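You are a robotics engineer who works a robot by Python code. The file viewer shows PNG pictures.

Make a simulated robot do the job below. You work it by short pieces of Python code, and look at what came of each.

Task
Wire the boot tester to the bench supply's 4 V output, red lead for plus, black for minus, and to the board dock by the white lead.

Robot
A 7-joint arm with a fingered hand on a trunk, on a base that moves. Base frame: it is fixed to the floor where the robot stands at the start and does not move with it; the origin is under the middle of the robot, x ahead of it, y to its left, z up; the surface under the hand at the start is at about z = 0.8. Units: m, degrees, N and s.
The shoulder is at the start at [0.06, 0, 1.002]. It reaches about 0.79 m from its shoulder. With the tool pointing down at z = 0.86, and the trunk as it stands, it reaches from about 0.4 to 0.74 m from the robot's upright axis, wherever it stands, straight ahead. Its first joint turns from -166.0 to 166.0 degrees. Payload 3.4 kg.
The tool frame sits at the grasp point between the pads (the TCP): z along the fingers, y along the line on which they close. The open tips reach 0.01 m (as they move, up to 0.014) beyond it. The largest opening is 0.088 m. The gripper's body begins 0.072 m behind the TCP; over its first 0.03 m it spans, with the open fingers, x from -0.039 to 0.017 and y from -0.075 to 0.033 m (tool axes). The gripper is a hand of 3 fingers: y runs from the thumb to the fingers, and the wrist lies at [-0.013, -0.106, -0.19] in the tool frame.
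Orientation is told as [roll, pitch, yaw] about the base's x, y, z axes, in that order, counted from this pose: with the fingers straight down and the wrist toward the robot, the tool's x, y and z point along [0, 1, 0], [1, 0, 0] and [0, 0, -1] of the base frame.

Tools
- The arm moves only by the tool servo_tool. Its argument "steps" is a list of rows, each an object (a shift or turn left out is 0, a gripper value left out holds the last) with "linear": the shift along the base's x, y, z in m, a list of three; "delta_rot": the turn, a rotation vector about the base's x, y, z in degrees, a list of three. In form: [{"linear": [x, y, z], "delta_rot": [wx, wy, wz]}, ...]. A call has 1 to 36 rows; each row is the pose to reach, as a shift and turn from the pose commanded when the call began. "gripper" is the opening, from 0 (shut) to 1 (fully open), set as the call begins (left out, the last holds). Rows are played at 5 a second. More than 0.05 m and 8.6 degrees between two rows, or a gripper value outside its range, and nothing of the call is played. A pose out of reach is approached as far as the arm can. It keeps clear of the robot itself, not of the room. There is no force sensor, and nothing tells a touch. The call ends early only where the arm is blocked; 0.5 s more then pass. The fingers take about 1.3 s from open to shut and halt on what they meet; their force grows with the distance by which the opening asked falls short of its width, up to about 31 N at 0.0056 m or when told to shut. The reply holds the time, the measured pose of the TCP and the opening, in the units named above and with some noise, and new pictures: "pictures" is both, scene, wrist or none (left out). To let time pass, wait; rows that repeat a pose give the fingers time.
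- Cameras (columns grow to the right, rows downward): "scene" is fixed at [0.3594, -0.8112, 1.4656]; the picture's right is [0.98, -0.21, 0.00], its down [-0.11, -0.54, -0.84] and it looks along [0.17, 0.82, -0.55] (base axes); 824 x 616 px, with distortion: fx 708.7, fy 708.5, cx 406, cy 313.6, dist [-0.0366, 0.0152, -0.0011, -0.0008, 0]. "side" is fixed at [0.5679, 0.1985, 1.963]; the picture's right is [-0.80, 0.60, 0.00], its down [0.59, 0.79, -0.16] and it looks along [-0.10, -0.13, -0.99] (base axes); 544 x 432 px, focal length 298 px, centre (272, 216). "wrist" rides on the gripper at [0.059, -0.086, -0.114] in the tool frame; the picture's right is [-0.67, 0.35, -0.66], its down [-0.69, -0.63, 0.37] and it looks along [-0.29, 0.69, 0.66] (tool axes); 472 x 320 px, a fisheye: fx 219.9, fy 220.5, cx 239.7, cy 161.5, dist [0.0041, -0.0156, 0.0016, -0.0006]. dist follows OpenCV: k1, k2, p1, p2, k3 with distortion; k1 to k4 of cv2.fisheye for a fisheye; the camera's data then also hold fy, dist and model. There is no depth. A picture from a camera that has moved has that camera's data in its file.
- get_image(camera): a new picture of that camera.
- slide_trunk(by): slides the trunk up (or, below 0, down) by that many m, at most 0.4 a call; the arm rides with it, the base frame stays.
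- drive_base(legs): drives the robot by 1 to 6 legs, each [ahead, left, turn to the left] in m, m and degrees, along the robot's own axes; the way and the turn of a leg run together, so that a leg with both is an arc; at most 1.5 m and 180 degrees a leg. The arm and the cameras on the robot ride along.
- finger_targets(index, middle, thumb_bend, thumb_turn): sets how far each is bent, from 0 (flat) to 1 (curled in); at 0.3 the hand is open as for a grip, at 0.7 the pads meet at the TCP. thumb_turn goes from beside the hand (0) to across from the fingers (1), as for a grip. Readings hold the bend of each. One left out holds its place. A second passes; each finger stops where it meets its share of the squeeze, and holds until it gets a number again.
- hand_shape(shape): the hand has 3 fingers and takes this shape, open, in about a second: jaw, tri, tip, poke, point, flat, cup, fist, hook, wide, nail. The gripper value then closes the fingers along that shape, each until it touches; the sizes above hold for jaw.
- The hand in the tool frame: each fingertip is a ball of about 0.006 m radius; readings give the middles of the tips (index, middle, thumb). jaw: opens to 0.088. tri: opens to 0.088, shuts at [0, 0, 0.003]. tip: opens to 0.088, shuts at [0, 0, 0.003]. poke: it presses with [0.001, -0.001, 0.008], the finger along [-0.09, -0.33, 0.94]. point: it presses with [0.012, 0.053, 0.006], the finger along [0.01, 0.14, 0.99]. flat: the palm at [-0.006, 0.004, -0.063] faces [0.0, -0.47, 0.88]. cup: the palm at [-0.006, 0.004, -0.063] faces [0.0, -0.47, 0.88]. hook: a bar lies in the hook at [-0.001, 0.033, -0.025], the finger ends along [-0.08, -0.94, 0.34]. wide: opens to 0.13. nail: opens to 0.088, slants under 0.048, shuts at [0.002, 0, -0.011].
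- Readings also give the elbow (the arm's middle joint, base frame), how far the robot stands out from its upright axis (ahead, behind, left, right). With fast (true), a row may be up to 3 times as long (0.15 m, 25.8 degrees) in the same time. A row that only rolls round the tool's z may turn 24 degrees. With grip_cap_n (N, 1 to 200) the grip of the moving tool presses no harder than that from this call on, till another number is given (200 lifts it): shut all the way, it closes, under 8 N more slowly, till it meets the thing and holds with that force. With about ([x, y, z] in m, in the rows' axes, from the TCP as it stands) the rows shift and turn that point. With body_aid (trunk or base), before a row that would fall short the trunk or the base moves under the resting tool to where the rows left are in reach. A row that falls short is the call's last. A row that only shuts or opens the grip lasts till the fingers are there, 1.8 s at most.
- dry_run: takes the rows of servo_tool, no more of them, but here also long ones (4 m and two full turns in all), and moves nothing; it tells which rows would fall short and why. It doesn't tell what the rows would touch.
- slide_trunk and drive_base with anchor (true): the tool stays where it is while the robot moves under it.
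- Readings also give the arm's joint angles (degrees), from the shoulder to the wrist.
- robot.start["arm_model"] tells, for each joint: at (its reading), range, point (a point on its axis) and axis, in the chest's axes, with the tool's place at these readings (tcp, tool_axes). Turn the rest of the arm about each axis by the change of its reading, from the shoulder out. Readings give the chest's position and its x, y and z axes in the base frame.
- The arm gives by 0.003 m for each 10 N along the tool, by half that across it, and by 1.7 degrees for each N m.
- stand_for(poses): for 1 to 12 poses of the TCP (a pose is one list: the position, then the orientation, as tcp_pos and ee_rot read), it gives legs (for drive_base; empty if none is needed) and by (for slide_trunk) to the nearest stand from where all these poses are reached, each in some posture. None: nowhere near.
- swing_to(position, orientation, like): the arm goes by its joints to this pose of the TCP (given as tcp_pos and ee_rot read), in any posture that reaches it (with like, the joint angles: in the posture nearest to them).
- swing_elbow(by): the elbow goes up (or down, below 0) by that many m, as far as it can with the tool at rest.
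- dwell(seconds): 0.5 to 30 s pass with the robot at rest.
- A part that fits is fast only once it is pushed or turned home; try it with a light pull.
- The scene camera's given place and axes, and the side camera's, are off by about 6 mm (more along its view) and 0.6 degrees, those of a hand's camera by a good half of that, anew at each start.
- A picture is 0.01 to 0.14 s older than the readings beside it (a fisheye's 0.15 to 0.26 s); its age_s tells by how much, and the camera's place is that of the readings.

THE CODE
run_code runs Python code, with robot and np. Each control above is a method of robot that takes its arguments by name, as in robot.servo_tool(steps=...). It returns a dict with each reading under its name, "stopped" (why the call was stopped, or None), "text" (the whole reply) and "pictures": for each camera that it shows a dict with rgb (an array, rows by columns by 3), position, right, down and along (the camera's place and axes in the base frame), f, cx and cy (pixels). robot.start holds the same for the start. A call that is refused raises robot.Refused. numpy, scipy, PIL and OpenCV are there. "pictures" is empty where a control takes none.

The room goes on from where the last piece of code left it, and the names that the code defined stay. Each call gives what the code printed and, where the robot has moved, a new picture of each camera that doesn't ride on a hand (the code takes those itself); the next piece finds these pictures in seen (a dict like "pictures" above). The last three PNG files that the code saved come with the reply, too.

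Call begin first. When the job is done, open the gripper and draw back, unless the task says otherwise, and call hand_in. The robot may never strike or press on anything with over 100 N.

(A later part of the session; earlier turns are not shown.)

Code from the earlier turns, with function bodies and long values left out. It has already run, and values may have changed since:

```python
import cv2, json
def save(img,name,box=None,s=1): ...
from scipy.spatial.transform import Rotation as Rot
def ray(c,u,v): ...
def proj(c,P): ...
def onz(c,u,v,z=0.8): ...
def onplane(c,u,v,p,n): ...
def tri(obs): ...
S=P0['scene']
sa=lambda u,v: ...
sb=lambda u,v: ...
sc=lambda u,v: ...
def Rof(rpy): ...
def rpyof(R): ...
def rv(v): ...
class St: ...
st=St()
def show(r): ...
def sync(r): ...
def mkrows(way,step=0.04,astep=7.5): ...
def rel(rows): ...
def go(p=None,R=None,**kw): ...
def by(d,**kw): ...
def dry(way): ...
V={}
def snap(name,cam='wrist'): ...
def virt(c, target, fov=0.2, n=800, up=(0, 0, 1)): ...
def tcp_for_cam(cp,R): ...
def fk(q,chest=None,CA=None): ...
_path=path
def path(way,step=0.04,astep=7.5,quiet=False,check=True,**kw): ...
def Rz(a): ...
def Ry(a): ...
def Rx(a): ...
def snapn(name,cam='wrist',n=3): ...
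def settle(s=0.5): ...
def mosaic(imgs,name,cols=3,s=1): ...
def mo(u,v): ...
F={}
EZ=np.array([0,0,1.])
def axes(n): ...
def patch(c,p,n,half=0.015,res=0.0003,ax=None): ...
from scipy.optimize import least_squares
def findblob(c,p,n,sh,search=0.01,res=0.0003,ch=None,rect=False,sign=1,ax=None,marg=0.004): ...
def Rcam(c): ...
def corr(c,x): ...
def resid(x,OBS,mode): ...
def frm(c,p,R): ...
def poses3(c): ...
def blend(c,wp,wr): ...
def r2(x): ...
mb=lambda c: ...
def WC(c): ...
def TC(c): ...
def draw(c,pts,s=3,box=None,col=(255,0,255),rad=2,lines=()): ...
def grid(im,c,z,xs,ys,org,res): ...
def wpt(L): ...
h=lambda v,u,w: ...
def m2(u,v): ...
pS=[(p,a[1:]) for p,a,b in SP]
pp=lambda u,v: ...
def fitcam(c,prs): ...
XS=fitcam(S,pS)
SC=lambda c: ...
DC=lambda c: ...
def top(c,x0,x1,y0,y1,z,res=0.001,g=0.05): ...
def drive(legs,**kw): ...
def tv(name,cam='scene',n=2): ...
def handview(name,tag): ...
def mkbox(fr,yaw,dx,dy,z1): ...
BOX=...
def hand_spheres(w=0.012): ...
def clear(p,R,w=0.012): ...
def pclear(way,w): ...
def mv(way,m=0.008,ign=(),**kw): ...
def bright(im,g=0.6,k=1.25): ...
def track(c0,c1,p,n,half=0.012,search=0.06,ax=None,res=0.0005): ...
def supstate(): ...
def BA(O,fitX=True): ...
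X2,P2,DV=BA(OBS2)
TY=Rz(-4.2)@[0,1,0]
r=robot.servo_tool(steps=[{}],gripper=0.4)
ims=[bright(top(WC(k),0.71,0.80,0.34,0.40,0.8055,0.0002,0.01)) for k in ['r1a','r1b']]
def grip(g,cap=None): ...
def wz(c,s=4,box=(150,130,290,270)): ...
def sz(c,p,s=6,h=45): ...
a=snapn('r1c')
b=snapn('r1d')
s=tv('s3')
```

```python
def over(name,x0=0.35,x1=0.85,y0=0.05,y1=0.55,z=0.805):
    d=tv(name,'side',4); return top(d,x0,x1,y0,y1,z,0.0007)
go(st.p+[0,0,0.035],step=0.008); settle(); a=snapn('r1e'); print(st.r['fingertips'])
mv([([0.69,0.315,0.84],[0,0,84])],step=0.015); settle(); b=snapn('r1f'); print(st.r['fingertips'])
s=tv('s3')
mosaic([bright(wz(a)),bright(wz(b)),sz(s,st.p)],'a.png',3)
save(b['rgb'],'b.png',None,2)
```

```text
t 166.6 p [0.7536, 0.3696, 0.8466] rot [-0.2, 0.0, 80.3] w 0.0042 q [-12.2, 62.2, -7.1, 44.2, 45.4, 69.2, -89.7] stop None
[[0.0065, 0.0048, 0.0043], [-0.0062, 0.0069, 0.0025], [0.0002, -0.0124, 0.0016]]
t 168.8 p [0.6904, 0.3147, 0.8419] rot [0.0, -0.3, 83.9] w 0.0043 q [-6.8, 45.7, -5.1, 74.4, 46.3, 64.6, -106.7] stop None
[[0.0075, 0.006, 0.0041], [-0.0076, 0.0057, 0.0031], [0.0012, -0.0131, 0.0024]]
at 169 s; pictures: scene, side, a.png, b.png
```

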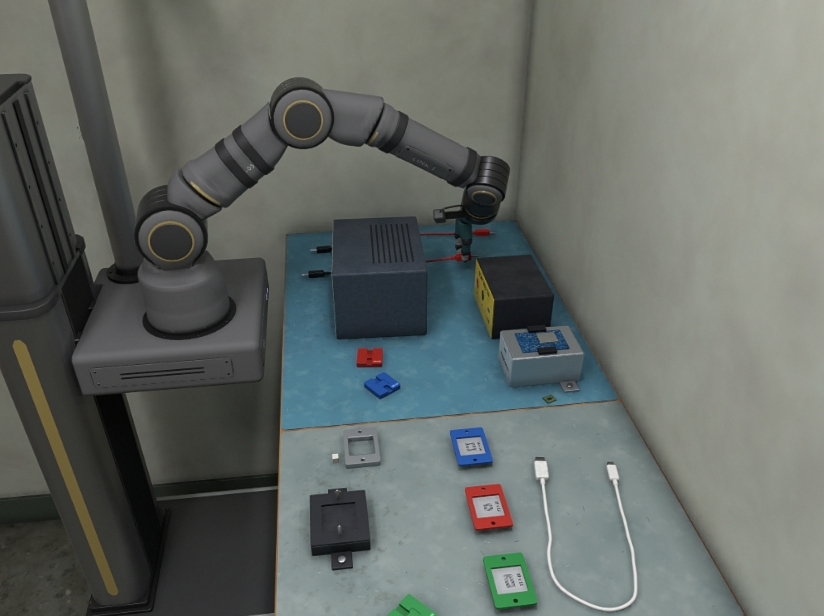

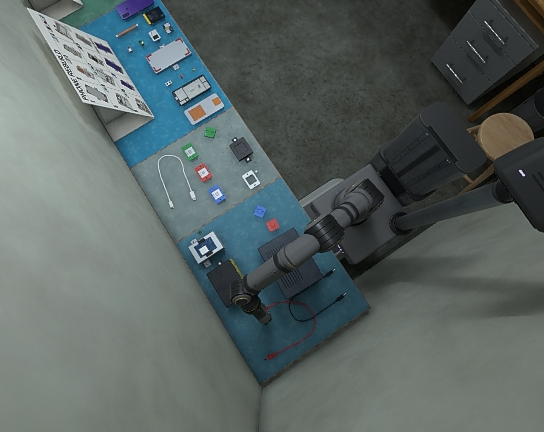

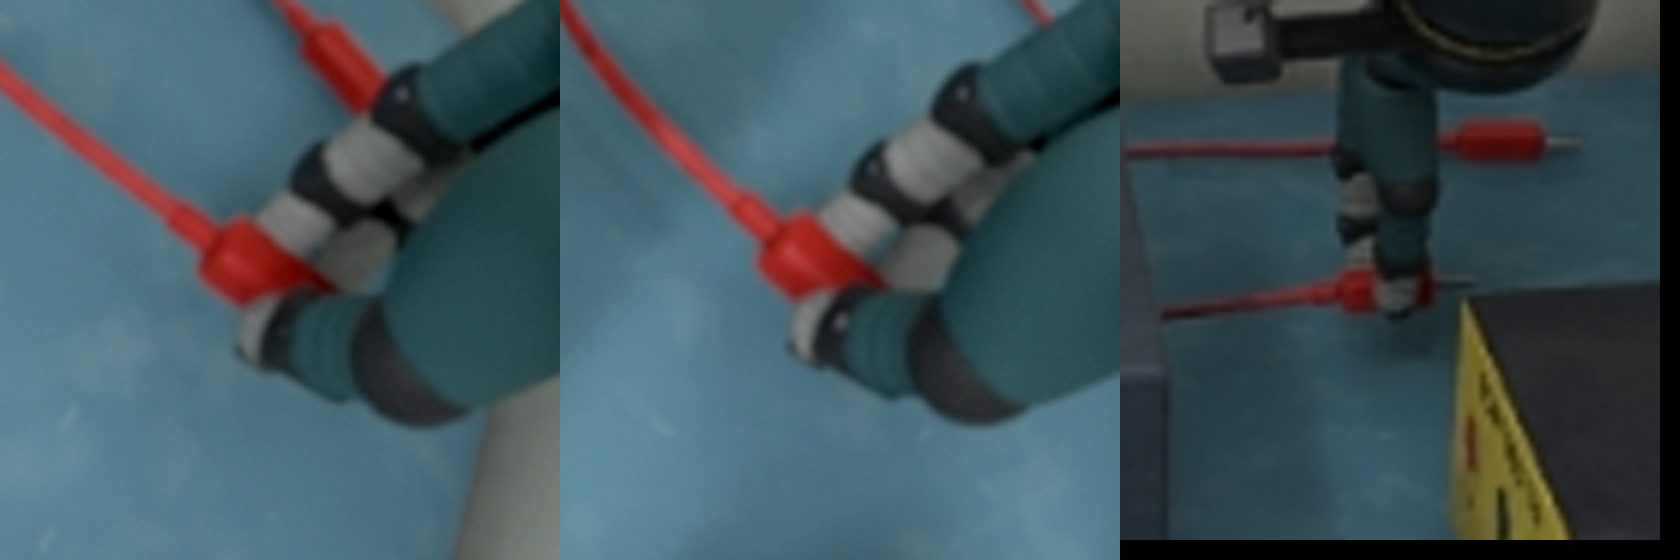

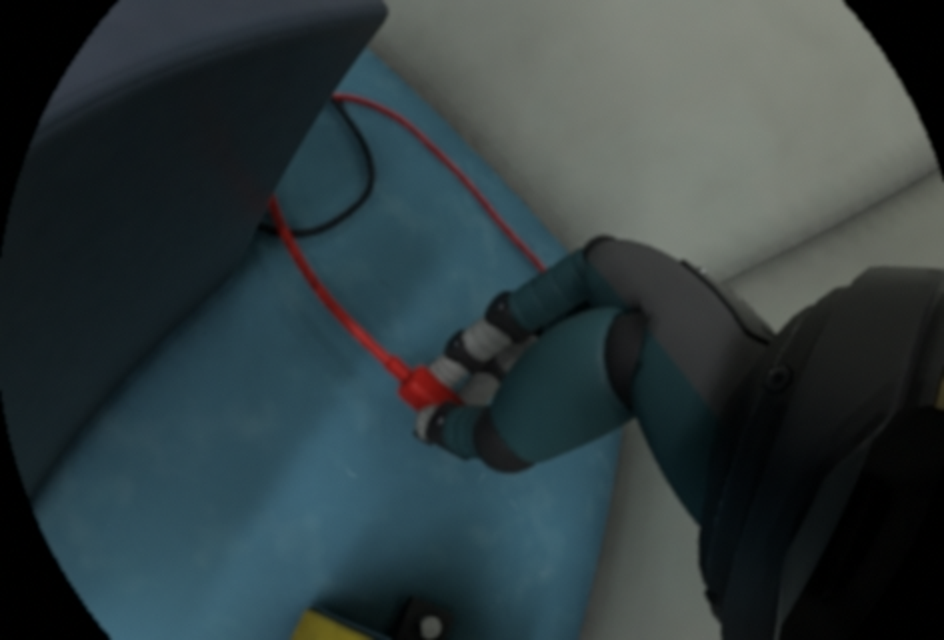

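```python
go([0.69,0.315,0.8108],[0,0,80],step=0.008)
grip(0.35)
go(st.p+[0,0,0.05],step=0.015); settle(); a=snapn('r1g')
mv([([0.68,0.31,0.97],[0,0,60]),([0.68,0.30,0.96],[0,0,0])]); settle(); b=snapn('r1h'); print(st.r['elbow'])
save(b['rgb'],'a.png',None,2)
mosaic([bright(top(WC(k),0.645,0.735,0.28,0.345,0.8055,0.0002,0.01)) for k in ['r1g','r1h']],'b.png',2)
```

```text
t 170.9 p [0.6902, 0.3141, 0.8127] rot [0.4, -0.1, 80.2] w 0.0042 q [-6.5, 47.3, -4.4, 77.5, 48.2, 59.1, -107.3] stop None
w 0.0311 [[0.0072, 0.0223, 0.0029], [-0.007, 0.0211, 0.0028], [0.0, -0.0214, 0.0033]] [0.56, 0.56, 0.56, 1.0] dp [ 0.3 -0.6  1.8]
t 174.1 p [0.6894, 0.3149, 0.8622] rot [0.3, -0.1, 80.2] w 0.0311 q [-8.4, 42.4, -7.2, 76.6, 47.5, 63.9, -103.3] stop None
t 177.3 p [0.6785, 0.2989, 0.9618] rot [-0.1, -0.2, 0.2] w 0.0311 q [-45.7, 14.4, -34.2, 102.2, 2.7, 29.1, 9.3] stop None
[0.2778, 0.2568, 1.2484]
at 178 s; pictures: scene, side, a.png, b.png
```

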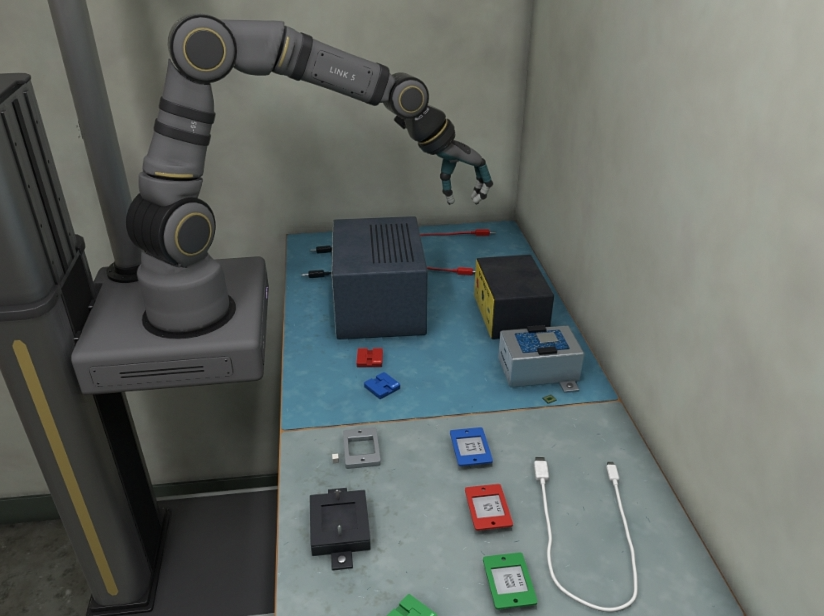

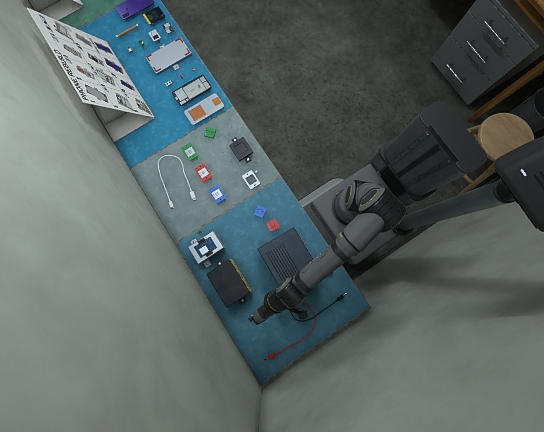

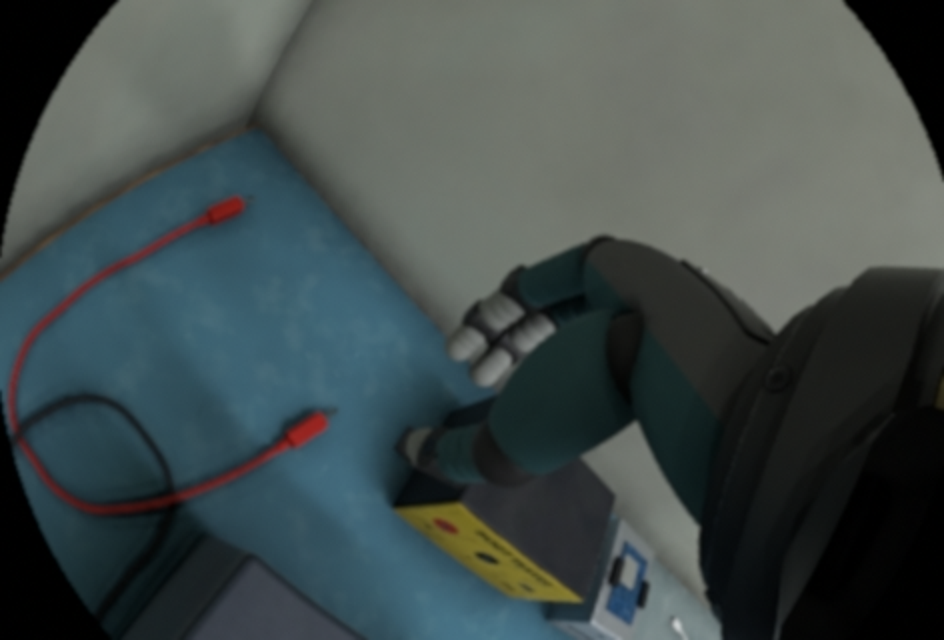

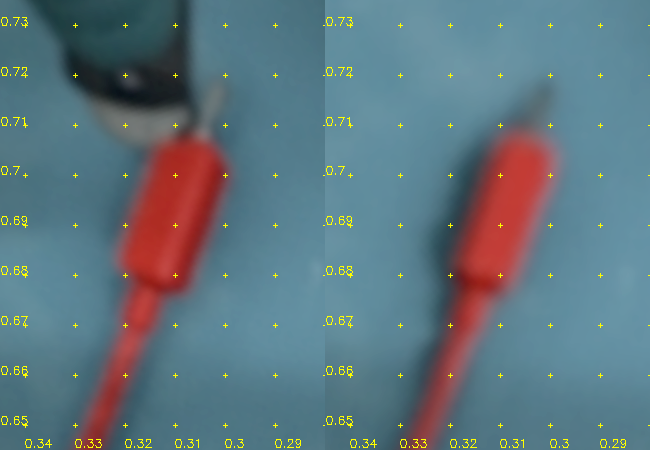

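```python
def Rg(head,lean=0,roll=0):
    # forward grasp: tool +x along the pin's heading; lean>0 tips the hand back toward the cable; roll about the pin axis
    return Rz(head)@Rx(roll)@Ry(-lean)@Rof([0,0,-90])
def hd(a): return Rz(a)@np.array([1.,0,0])
R=Rg(-19,5); print(R,rpyof(R))
pg=np.array([0.692,0.310,0])-hd(-21)*0.003
mv([([0.68,0.30,0.95],[0,0,-60]),([pg[0],pg[1],0.90],R)]); print(st.r['elbow'])
mv([([pg[0],pg[1],0.835],R)],step=0.02); settle(); a=snapn('r2a'); print(st.r['elbow'])
save(a['rgb'],'a.png',None,2)
mosaic([bright(top(WC(k),0.645,0.735,0.28,0.345,0.8055,0.0002,0.01)) for k in ['r2a']],'b.png',2)
```

```text
[[ 0.9419 -0.3256  0.0824]
 [-0.3243 -0.9455 -0.0284]
 [ 0.0872  0.     -0.9962]] [   5.    0. -109.]
t 181.4 p [0.6888, 0.3115, 0.9011] rot [5.0, -0.2, -108.9] w 0.0311 q [-47.9, 64.3, -54.3, 47.7, 11.9, 97.2, 117.3] stop None
[0.3901, 0.359, 1.096]
t 182.7 p [0.6881, 0.3106, 0.8365] rot [5.0, -0.2, -108.9] w 0.0311 q [-49.2, 69.6, -53.8, 51.9, 15.2, 90.0, 119.6] stop None
[0.3932, 0.3666, 1.0732]
at 183 s; pictures: scene, side, a.png, b.png
```

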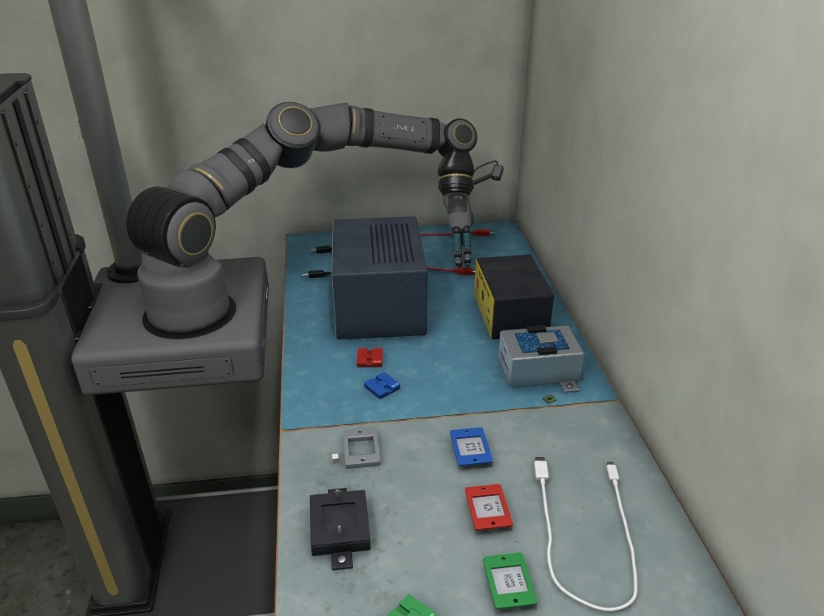

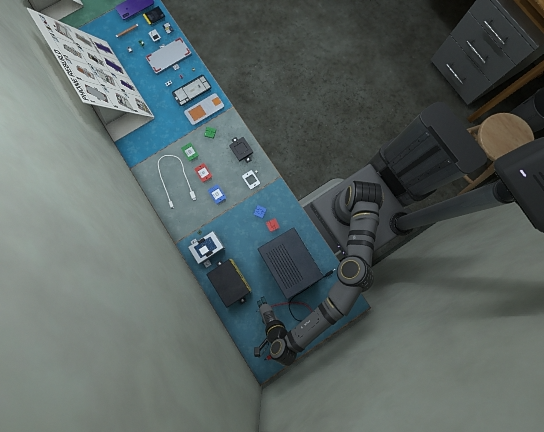

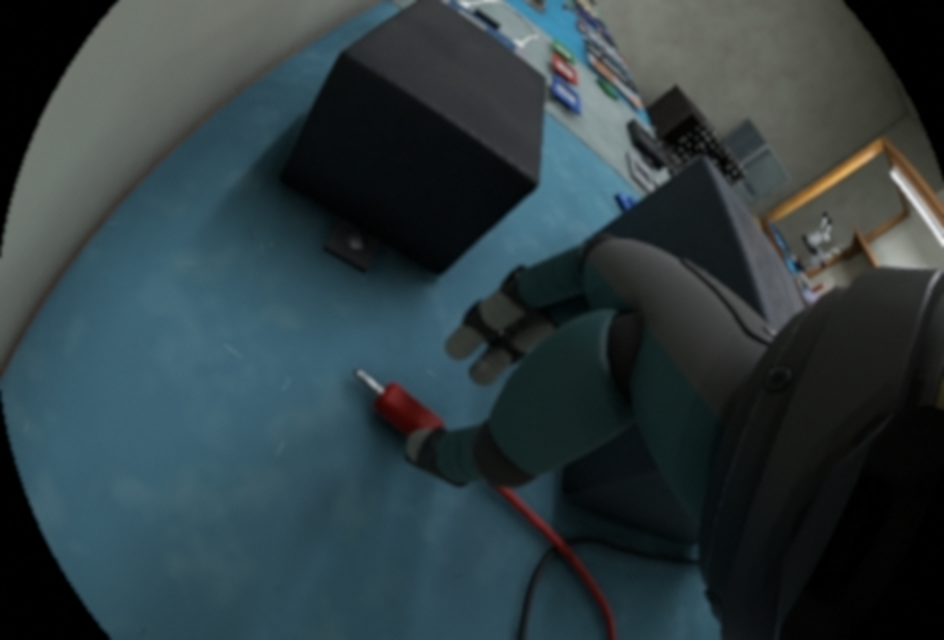

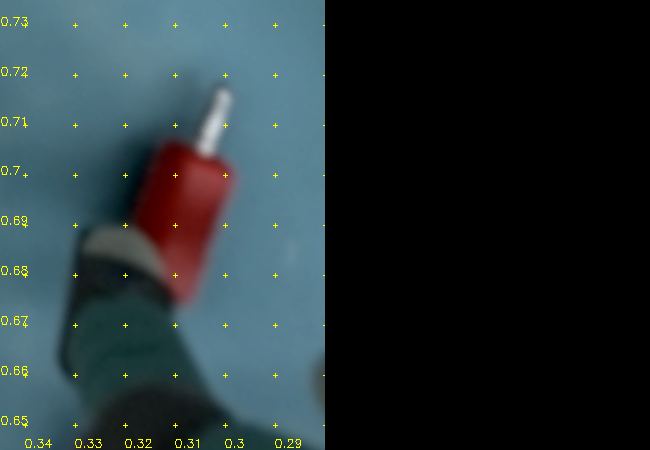

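```python
R=Rg(-20,5)
go([0.6872,0.3105,0.8100],R,step=0.008); settle(); a=snapn('r2b')
grip(0.0,200); b=snapn('r2c')
go(st.p+[0,0,0.04],step=0.008); settle(); c=snapn('r2d'); print(st.r['fingertips'],st.r['gripper_width'])
s=tv('s4')
mosaic([bright(wz(a)),bright(wz(b)),bright(wz(c)),sz(s,st.p)],'a.png',2)
```

```text
t 184.6 p [0.687, 0.311, 0.8109] rot [5.0, 0.0, -110.0] w 0.0311 q [-48.9, 71.8, -52.5, 52.5, 16.3, 88.0, 121.7] stop None
w 0.0043 [[0.0092, 0.0081, 0.0027], [-0.0081, 0.0091, 0.0029], [0.0001, -0.0089, 0.0017]] [0.67, 0.67, 0.66, 1.0] dp [-0.3  0.5  1.2]
t 189.1 p [0.6867, 0.3098, 0.8513] rot [5.0, 0.0, -110.0] w 0.0043 q [-49.0, 68.0, -53.7, 51.7, 14.6, 91.8, 119.8] stop None
[[0.0078, 0.0089, 0.0028], [-0.0071, 0.0084, 0.0036], [0.0001, -0.0089, 0.0017]] 0.0043
at 190 s; pictures: scene, side, a.png
```

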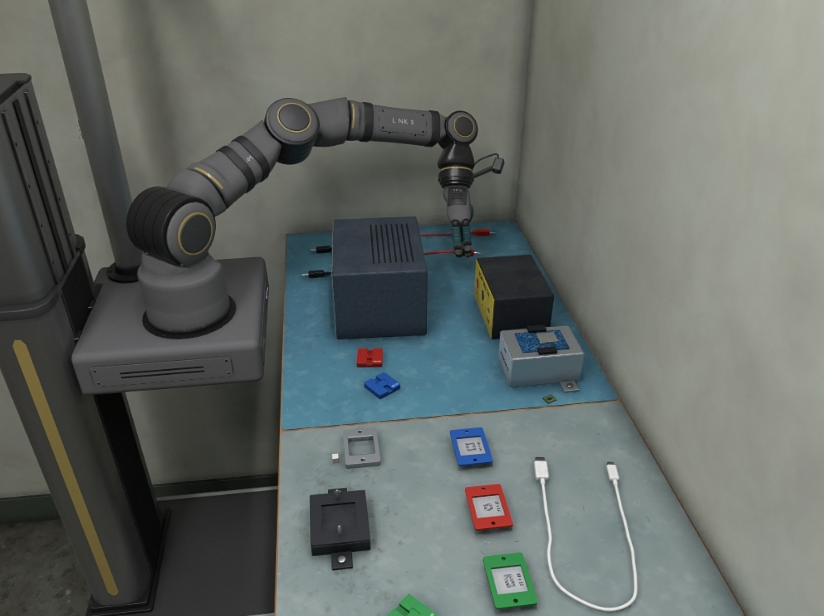

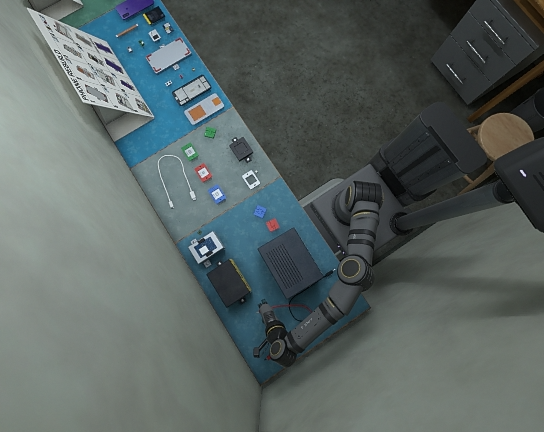

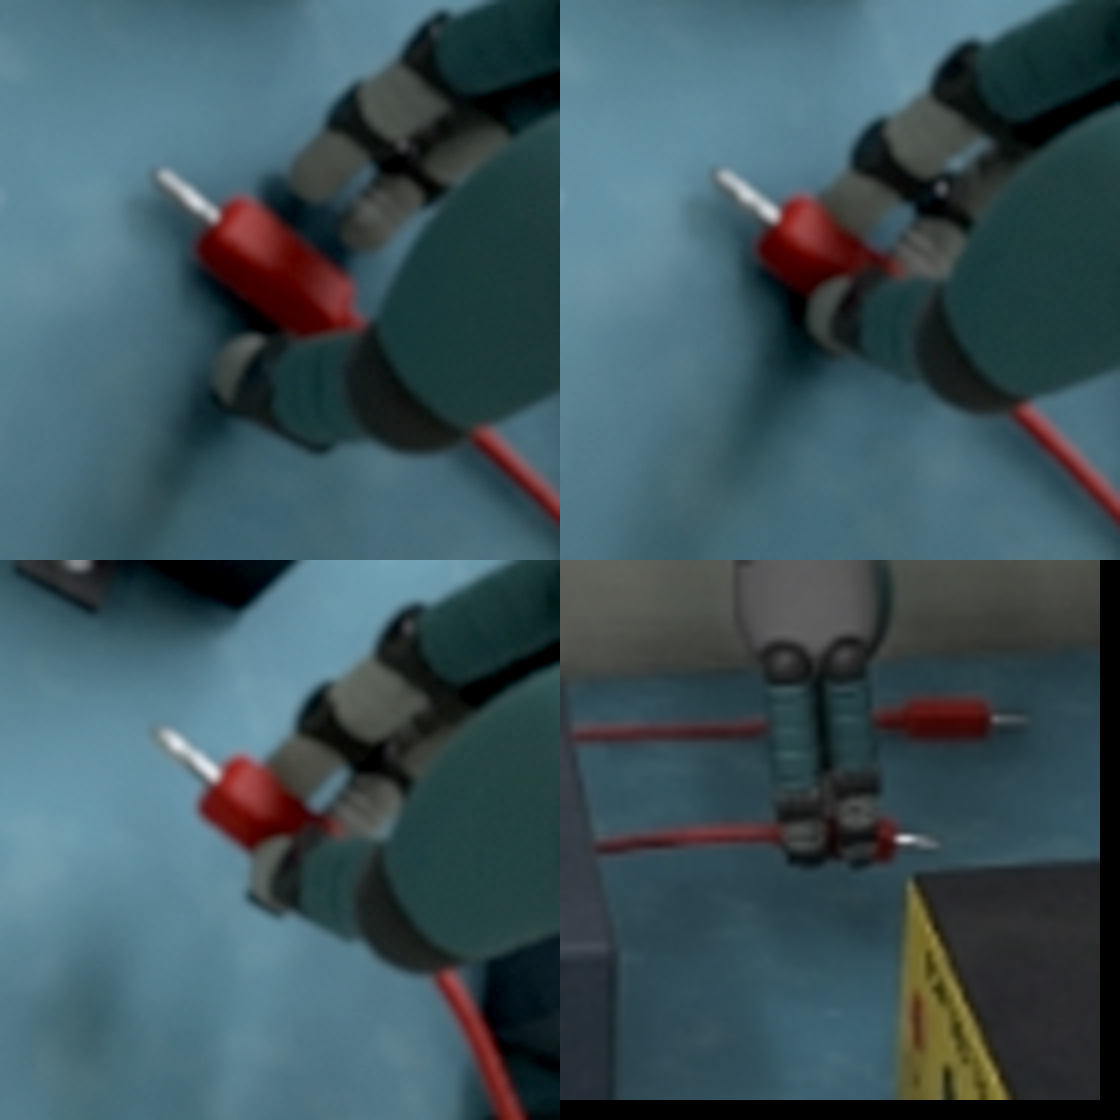

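```python
snapn('sfine','scene',8)
F['tr']['ax']=F['tk']['ax']=F['tusb']['ax']=F['dock']['ax']=(-TY,-EZ)
s=SC('sfine')
ims=[]
for k in ['tr','tk','tusb','dock','chip','bh1','fh1','fh2']:
    u,v=proj(s,F[k]['p'])[0]; b=(int(u)-10,int(v)-12,int(u)+10,int(v)+12)
    ims.append(bright(draw(s,[F[k]['p']],10,b,rad=3)))
mosaic(ims,'a.png',8)
def centroid(c,uv,rx,ry,ch=(0,1,0),sign=-1):
    g=np.asarray(c['rgb']).astype(float)@np.array(ch,float); g=(g/255)**2.2 if min(ch)>=0 else g
    u,v=uv
    for it in range(8):
        U,W_=np.meshgrid(np.arange(int(u)-15,int(u)+16),np.arange(int(v)-15,int(v)+16))
        G=g[W_,U]*sign; q=((U-u)/rx)**2+((W_-v)/ry)**2
        bg=np.median(G[(q>1)&(q<1.8)]); w=np.clip(G-bg,0,None)*(q<1)
        w=np.clip(w-0.2*w.max(),0,None)
        u,v=(w*U).sum()/w.sum(),(w*W_).sum()/w.sum()
    return np.array([u,v])
SO={}
for k,(rx,ry) in dict(tr=(2.6,7),tk=(3.5,7),tusb=(3,5),dock=(3,4),chip=(3,2.5),bh1=(2.5,2.5),fh1=(2.5,2.2),fh2=(2.5,2.2)).items():
    uv=proj(s,F[k]['p'])[0]; SO[k]=centroid(s,uv,rx,ry); print(k,uv,SO[k]-uv)
```

```text
tr [477.05   282.6898] [0.0262 0.4637]
tk [482.2137 294.9351] [0.1821 0.1637]
tusb [488.2075 309.7582] [-0.1348  0.1989]
dock [505.0444 350.0158] [-0.4901 -0.1938]
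chip [549.0561 397.7815] [0.0426 0.4871]
bh1 [466.7649 430.4061] [-0.548   0.3471]
fh1 [359.5638 430.1694] [-0.1846  1.2631]
fh2 [362.4931 458.4265] [-0.2236  1.0925]
at 190 s; pictures: a.png
```

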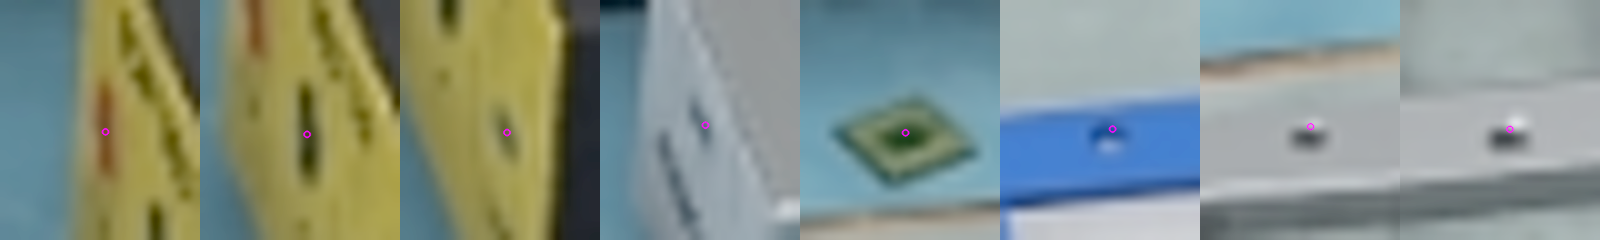

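```python
prs=[(F[k]['p'],SO[k],0.15) for k in ['tr','tk','tusb','chip']]+[(F['dock']['p'],SO['dock'],0.4)]+[(F[k]['p'],SO[k],1.0) for k in ['bh1','fh1','fh2']]+[(p+[0,0,0.0007],np.array(uv),1.5) for p,uv in pS[:4]]
f=lambda x:np.r_[np.concatenate([(proj(corr(S,x),p)[0]-uv)/w for p,uv,w in prs]),x[:3]/[.006,.006,.012],x[3:]/0.01]
s_=least_squares(f,XS,x_scale=0.001,loss='soft_l1'); XS=s_.x; print(XS,[(proj(corr(S,XS),p)[0]-uv).round(2).tolist() for p,uv,w in prs])
BAN=dict(pin=(0.0145,0.004,0.004),body=(0.030,0.0105,0.0105))
def plug_lines(b,A,M=None):
    # b: base of pin (centre of the body's front), A: axes (x along pin, y, z)
    M=M or BAN; L=[]
    def box(x0,x1,w,h):
        c=[[b+A@[x,sy*w/2,sz_*h/2] for sy,sz_ in[(1,1),(1,-1),(-1,-1),(-1,1),(1,1)]] for x in(x0,x1)]
        return c+[[c[0][i],c[1][i]] for i in range(4)]
    return box(-M['body'][0],0,*M['body'][1:]),box(0,M['pin'][0],*M['pin'][1:])
def axview(c,b,A,x0=-0.02,x1=0.03,hw=0.012,res=0.0001,M=None,marks=(),g=True,wire=True):
    # picture resampled on the plane through the axis that faces the camera; returns picture and its 'up' vector
    M=M or BAN
    a=A[:,0]; o=np.array(c['position']); n=o-b; n-=a*(n@a); n/=np.linalg.norm(n); up=np.cross(n,a)
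    cen=b+a*(x0+x1)/2
    im=patch(c,cen,None,((x1-x0)/2,hw),res,ax=(a,-up)); im=np.ascontiguousarray(bright(im) if g else im)
    H,W_=im.shape[:2]
    def px(P):
        d=P-o; Q=o+d*((b-o)@n)/(d@n); return (int(round(((Q-cen)@a/res+(W_-1)/2)*16)),int(round((-(Q-cen)@up/res+(H-1)/2)*16)))
    def dots(P,Q,col,k=6):
        for t in np.linspace(0,1,k): cv2.circle(im,px(P*(1-t)+Q*t),14,col,-1,cv2.LINE_AA,4)
    if wire:
        Lb,Lp=plug_lines(b,A,M)
        for L in Lb[1:]:
            for P,Q in zip(L[:-1],L[1:]): dots(P,Q,(0,255,0))
        if M is BAN:
            for sg in(1,-1): dots(b+up*sg*0.002,b+up*sg*0.002+a*M['pin'][0],(255,0,255),8)
            dots(b+a*M['pin'][0]+up*0.002,b+a*M['pin'][0]-up*0.002,(255,0,255),3)
        else:
            for L in Lp[1:]:
                for P,Q in zip(L[:-1],L[1:]): dots(P,Q,(255,0,255),5)
    for k in range(-int(hw*1000),int(hw*1000)+1):
        y=int(round((H-1)/2-k*0.001/res)); l=14 if k==0 else (8 if k%5==0 else 4)
        cv2.line(im,(0,y),(l,y),(255,255,0),1); cv2.line(im,(W_-1-l,y),(W_-1,y),(255,255,0),1)
    for k in range(int(np.ceil(x0*1000)),int(x1*1000)+1):
        x=int(round((k*0.001-(x0+x1)/2)/res+(W_-1)/2)); l=14 if k==0 else (8 if k%5==0 else 4)
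        cv2.line(im,(x,0),(x,l),(255,255,0),1); cv2.line(im,(x,H-1-l),(x,H-1),(255,255,0),1)
    for P in marks: 
        q=px(np.array(P)); cv2.drawMarker(im,(q[0]//16,q[1]//16),(0,255,255),0,14)
    return im,up
# plug on the table, seen before the pinch
w=WC('r2b'); A=Rz(-20); b0=np.array([0.7042,0.3043,0.8052])
ims=[axview(WC(k),b0,A,-0.035,0.025)[0] for k in ['r1g','r1h','r2a','r2b']]
PL=dict(b=w['bR'].T@(b0-w['bp']),A=w['bR'].T@A); print(PL)
ims.append(axview(TC('r2d'),PL['b'],PL['A'],-0.035,0.025)[0])
w=WC('r2d'); ims.append(axview(SC('sfine'),w['bp']+w['bR']@PL['b'],w['bR']@PL['A'],-0.035,0.025)[0])
mosaic(ims,'a.png',2,1.25)
```

```text
[-0.0005 -0.0015 -0.0067  0.0061 -0.012  -0.003 ] [[0.02, -0.21], [-0.17, 0.1], [0.11, 0.08], [-0.01, -0.06], [0.38, 0.54], [0.17, 0.26], [-0.44, -0.56], [-0.5, -0.32], [-0.73, 0.04], [0.08, -0.2], [0.35, 0.2], [-1.4, -0.83]]
{'b': array([0.0178, 0.0001, 0.0071]), 'A': array([[ 0.9961,  0.0006,  0.0886],
       [ 0.0007, -1.    , -0.0001],
       [ 0.0886,  0.0002, -0.9961]])}
at 190 s; pictures: a.png
```

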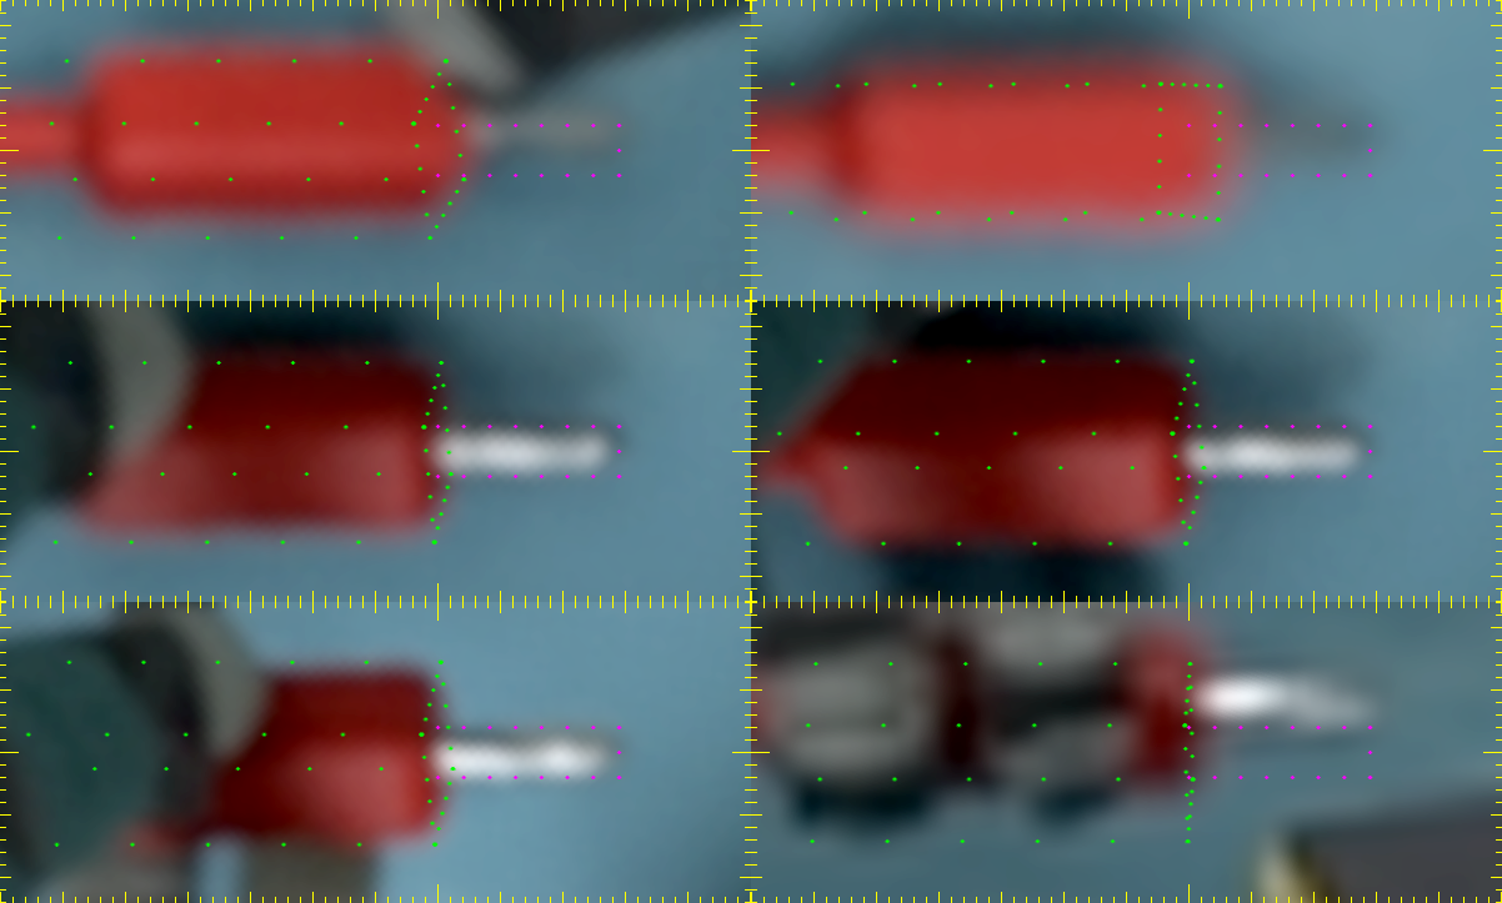

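```python
BAN=dict(pin=(0.0142,0.004,0.004),body=(0.030,0.011,0.011))
PL['b']=PL['b']+np.array([0,-0.0012,-0.0018])
BOX['supply']=mkbox([0.428,0.1437],-6.3,0.15,0.2,0.923)
BOX['tester']=mkbox([0.676,0.092],-4.2,0.10,0.136,0.880)
def pose_for(sock,head,dist,off=(0,0),roll=None):
    # hand pose that puts the pin's base dist before the socket, the plug level and square
    A=Rz(head) if roll is None else Rz(head)@Rx(roll)
    R=A@PL['A'].T
    return np.array(sock)-A[:,0]*dist+Rz(head)[:,1]*off[0]+EZ*off[1]-R@PL['b'],R
p,R=pose_for(F['tr']['p'],-4.2,0.027); print(p,rpyof(R),clear(p,R,0.006),clear(*pose_for(F['tr']['p'],-4.2,0.0),0.006))
mv([([0.65,0.29,0.855],Rg(-25,5)),([0.642,0.24,0.853],Rg(-25,5)),(p,R)],step=0.012,m=0.005); settle(); print(st.r['fingertips'],st.r['elbow'])
def look(name,sock,M=None,x0=-0.015,x1=0.04):
    snapn(name,'wrist',4); snapn(name+'s','scene',6)
    w=WC(name); b=w['bp']+w['bR']@PL['b']; A=w['bR']@PL['A']
    i1,u1=axview(w,b,A,x0,x1,0.014,M=M,marks=[sock]); i2,u2=axview(SC(name+'s'),b,A,x0,x1,0.014,M=M,marks=[sock])
    print('base rel socket (plug axes, mm)',(A.T@(b-sock)*1000).round(2),'ups',(A.T@u1).round(2),(A.T@u2).round(2))
    return [i1,i2]
ims=look('i1',F['tr']['p'])
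mosaic(ims,'a.png',2,1.4); mosaic([V['i1']['rgb'],sz(SC('i1s'),st.p,4,40)],'b.png',2,1.6)
```

```text
[0.6393 0.2079 0.8461] [  5.0809   0.0063 -94.1623] {'supply': np.float64(0.00923698778324943), 'tester': np.float64(0.027151166412982417), 'dock': np.float64(0.12431348372607626), 'table': np.float64(0.035801982799421816), 'wallL': np.float64(0.15991145201816362), 'wallB': np.float64(0.12666554050874276)} {'supply': np.float64(0.028960940824004848), 'tester': np.float64(0.00015116641298237345), 'dock': np.float64(0.11979081751136336), 'table': np.float64(0.035801982799421816), 'wallL': np.float64(0.16009994604620856), 'wallB': np.float64(0.09966619847969704)}
t 193.1 p [0.6383, 0.2092, 0.848] rot [5.1, -0.1, -94.2] w 0.0042 q [-61.8, 50.6, -60.3, 95.5, 5.9, 58.1, 101.0] stop None
[[0.0065, 0.0086, 0.0028], [-0.0082, 0.0083, 0.0034], [0.0015, -0.0097, 0.0022]] [0.3351, 0.3724, 1.1509]
base rel socket (plug axes, mm) [-27.45   0.3    0.84] ups [-0.    0.83 -0.56] [-0.    0.51  0.86]
at 194 s; pictures: scene, side, a.png, b.png
```

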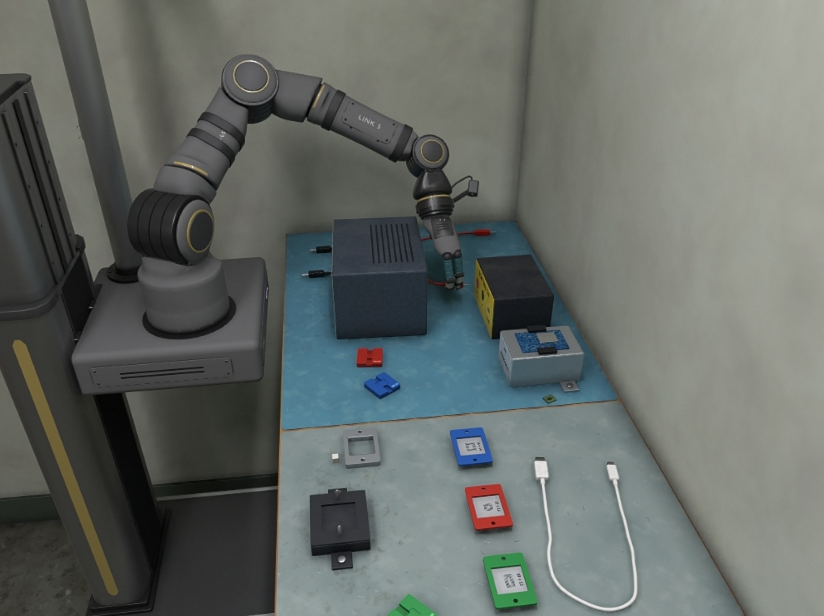

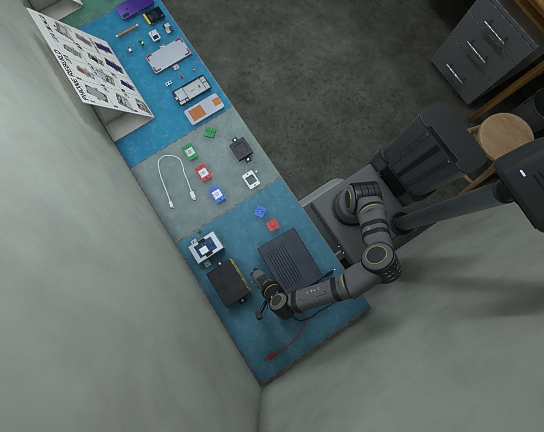

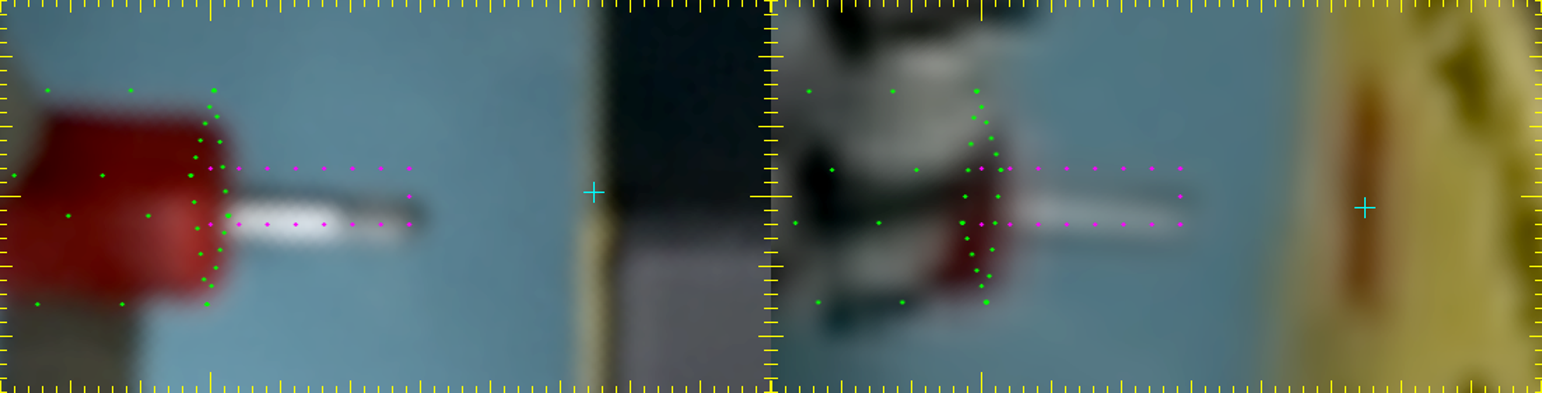

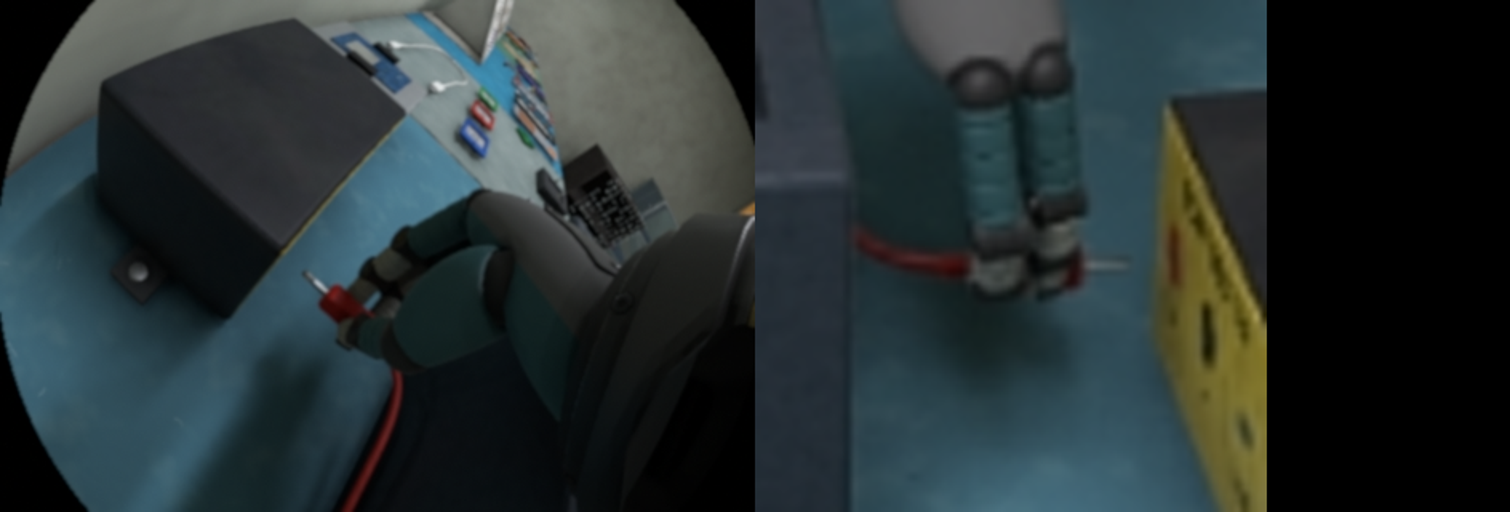

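```python
def upd(name,w0,w1,s0,s1,dx=0,L=14.,k=1.0):
    w=WC(name); b=w['bp']+w['bR']@PL['b']; A=w['bR']@PL['A']
    U=[]
    for c in (w,SC(name+'s')):
        a=A[:,0]; n=np.array(c['position'])-b; n-=a*(n@a); n/=np.linalg.norm(n); U.append((A.T@np.cross(n,a))[1:])
    U=np.array(U); d0=np.linalg.solve(U,[w0,s0]); d1=np.linalg.solve(U,[w1,s1])
    sl=(d1-d0)/L*k; d0=d1-sl*L
    PL['b']=PL['b']+PL['A']@np.r_[dx,d0]/1000
    PL['A']=PL['A']@Rot.from_rotvec([0,-sl[1],sl[0]]).as_matrix()
    print('tip shift',d1.round(2),'yaw,pitch-up',np.degrees(sl).round(1),'b',PL['b'],'axis',PL['A'][:,0])
upd('i1',-0.7,-1.4,-0.5,-1.5,0.8,k=0.8)
p,R=pose_for(F['tr']['p'],-4.2,0.021); print(p,rpyof(R),clear(*pose_for(F['tr']['p'],-4.2,0.0),0.006)['tester'])
go(p,R,step=0.004); settle()
ims=look('i2',F['tr']['p'])
mosaic(ims,'a.png',2,1.4)
```

```text
tip shift [-2.05 -0.52] yaw,pitch-up [-3.8 -1.5] b [0.0186 0.0001 0.0055] axis [0.9911 0.0673 0.1149]
[0.6444 0.2074 0.8457] [  6.6075  -0.0456 -90.3435] -0.0008458684220169974
t 194.5 p [0.645, 0.2068, 0.8465] rot [6.8, 0.0, -90.5] w 0.0044 q [-62.6, 49.6, -60.5, 97.7, 5.0, 53.4, 99.4] stop None
base rel socket (plug axes, mm) [-20.91  -0.58   0.66] ups [ 0.    0.82 -0.57] [0.   0.52 0.86]
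at 195 s; pictures: scene, side, a.png
```

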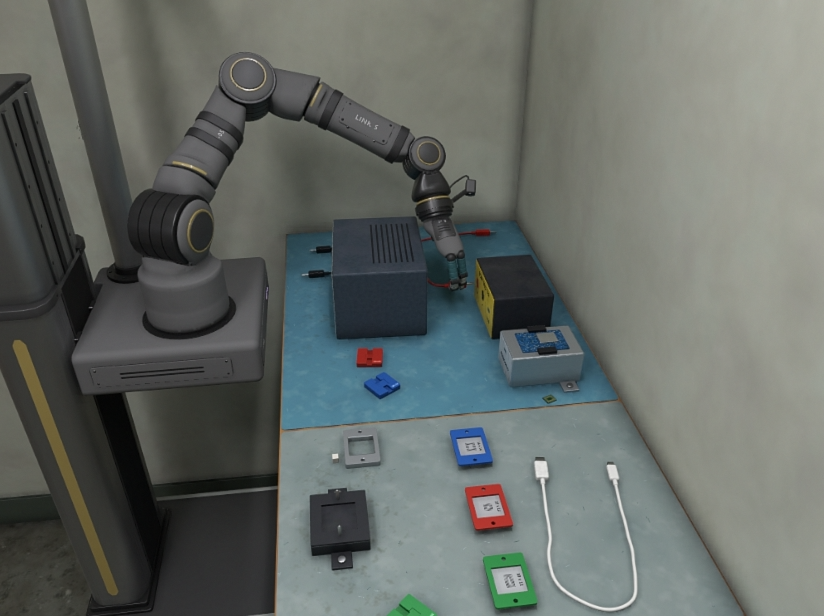

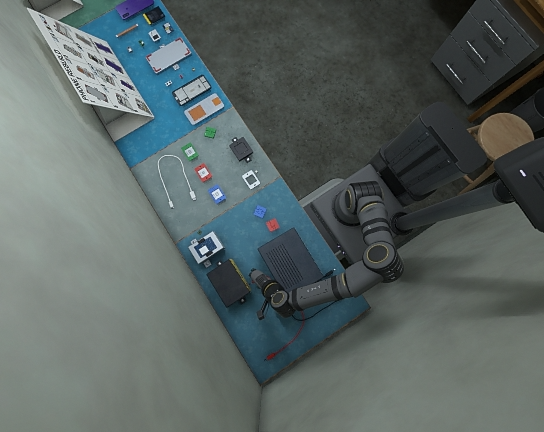

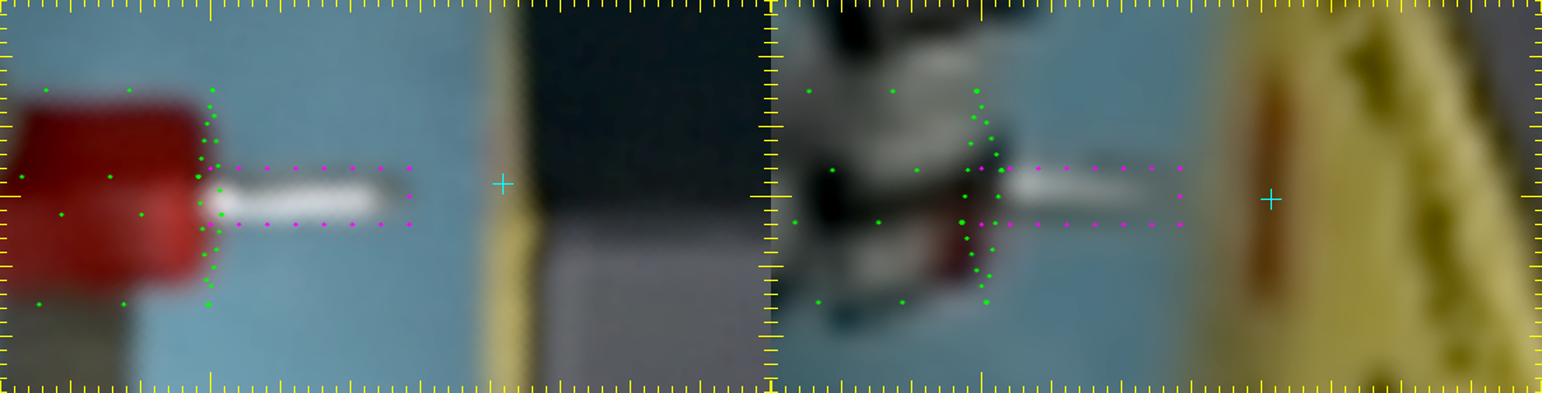

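```python
def ins(sock,head,dist,off=(0,0),step=0.0015,roll=None):
    p,R=pose_for(sock,head,dist,off,roll); _path([(p,R)],step=step,astep=1.0,quiet=True); settle(); r=st.r
    print('dist',dist,'dev mm',(Rz(head).T@(np.array(r['tcp_pos'])-st.p)*1000).round(1),'rot',Rot.from_matrix(Rof(r['ee_rot'])@st.R.T).as_rotvec(degrees=True).round(1),r['fingertips'],r['gripper_width'])
off=(0.0004,-0.0003)
ins(F['tr']['p'],-4.2,0.016,off)
ins(F['tr']['p'],-4.2,0.010,off)
ims=look('i3',F['tr']['p'])
mosaic(ims,'a.png',2,1.4)
```

```text
dist 0.016 dev mm [ 1.  -2.1  2.1] rot [ 0.  -0.2 -0.1] [[0.0065, 0.0086, 0.0028], [-0.0082, 0.0083, 0.0034], [-0.0003, -0.0099, 0.0014]] 0.0043
dist 0.01 dev mm [-0.3 -1.7  1.4] rot [ 0.  -0.2 -0.2] [[0.0065, 0.0086, 0.0028], [-0.0082, 0.0083, 0.0034], [-0.0003, -0.0099, 0.0014]] 0.0045
base rel socket (plug axes, mm) [-10.61  -0.68   0.38] ups [-0.    0.82 -0.57] [-0.    0.52  0.86]
at 198 s; pictures: scene, side, a.png
```

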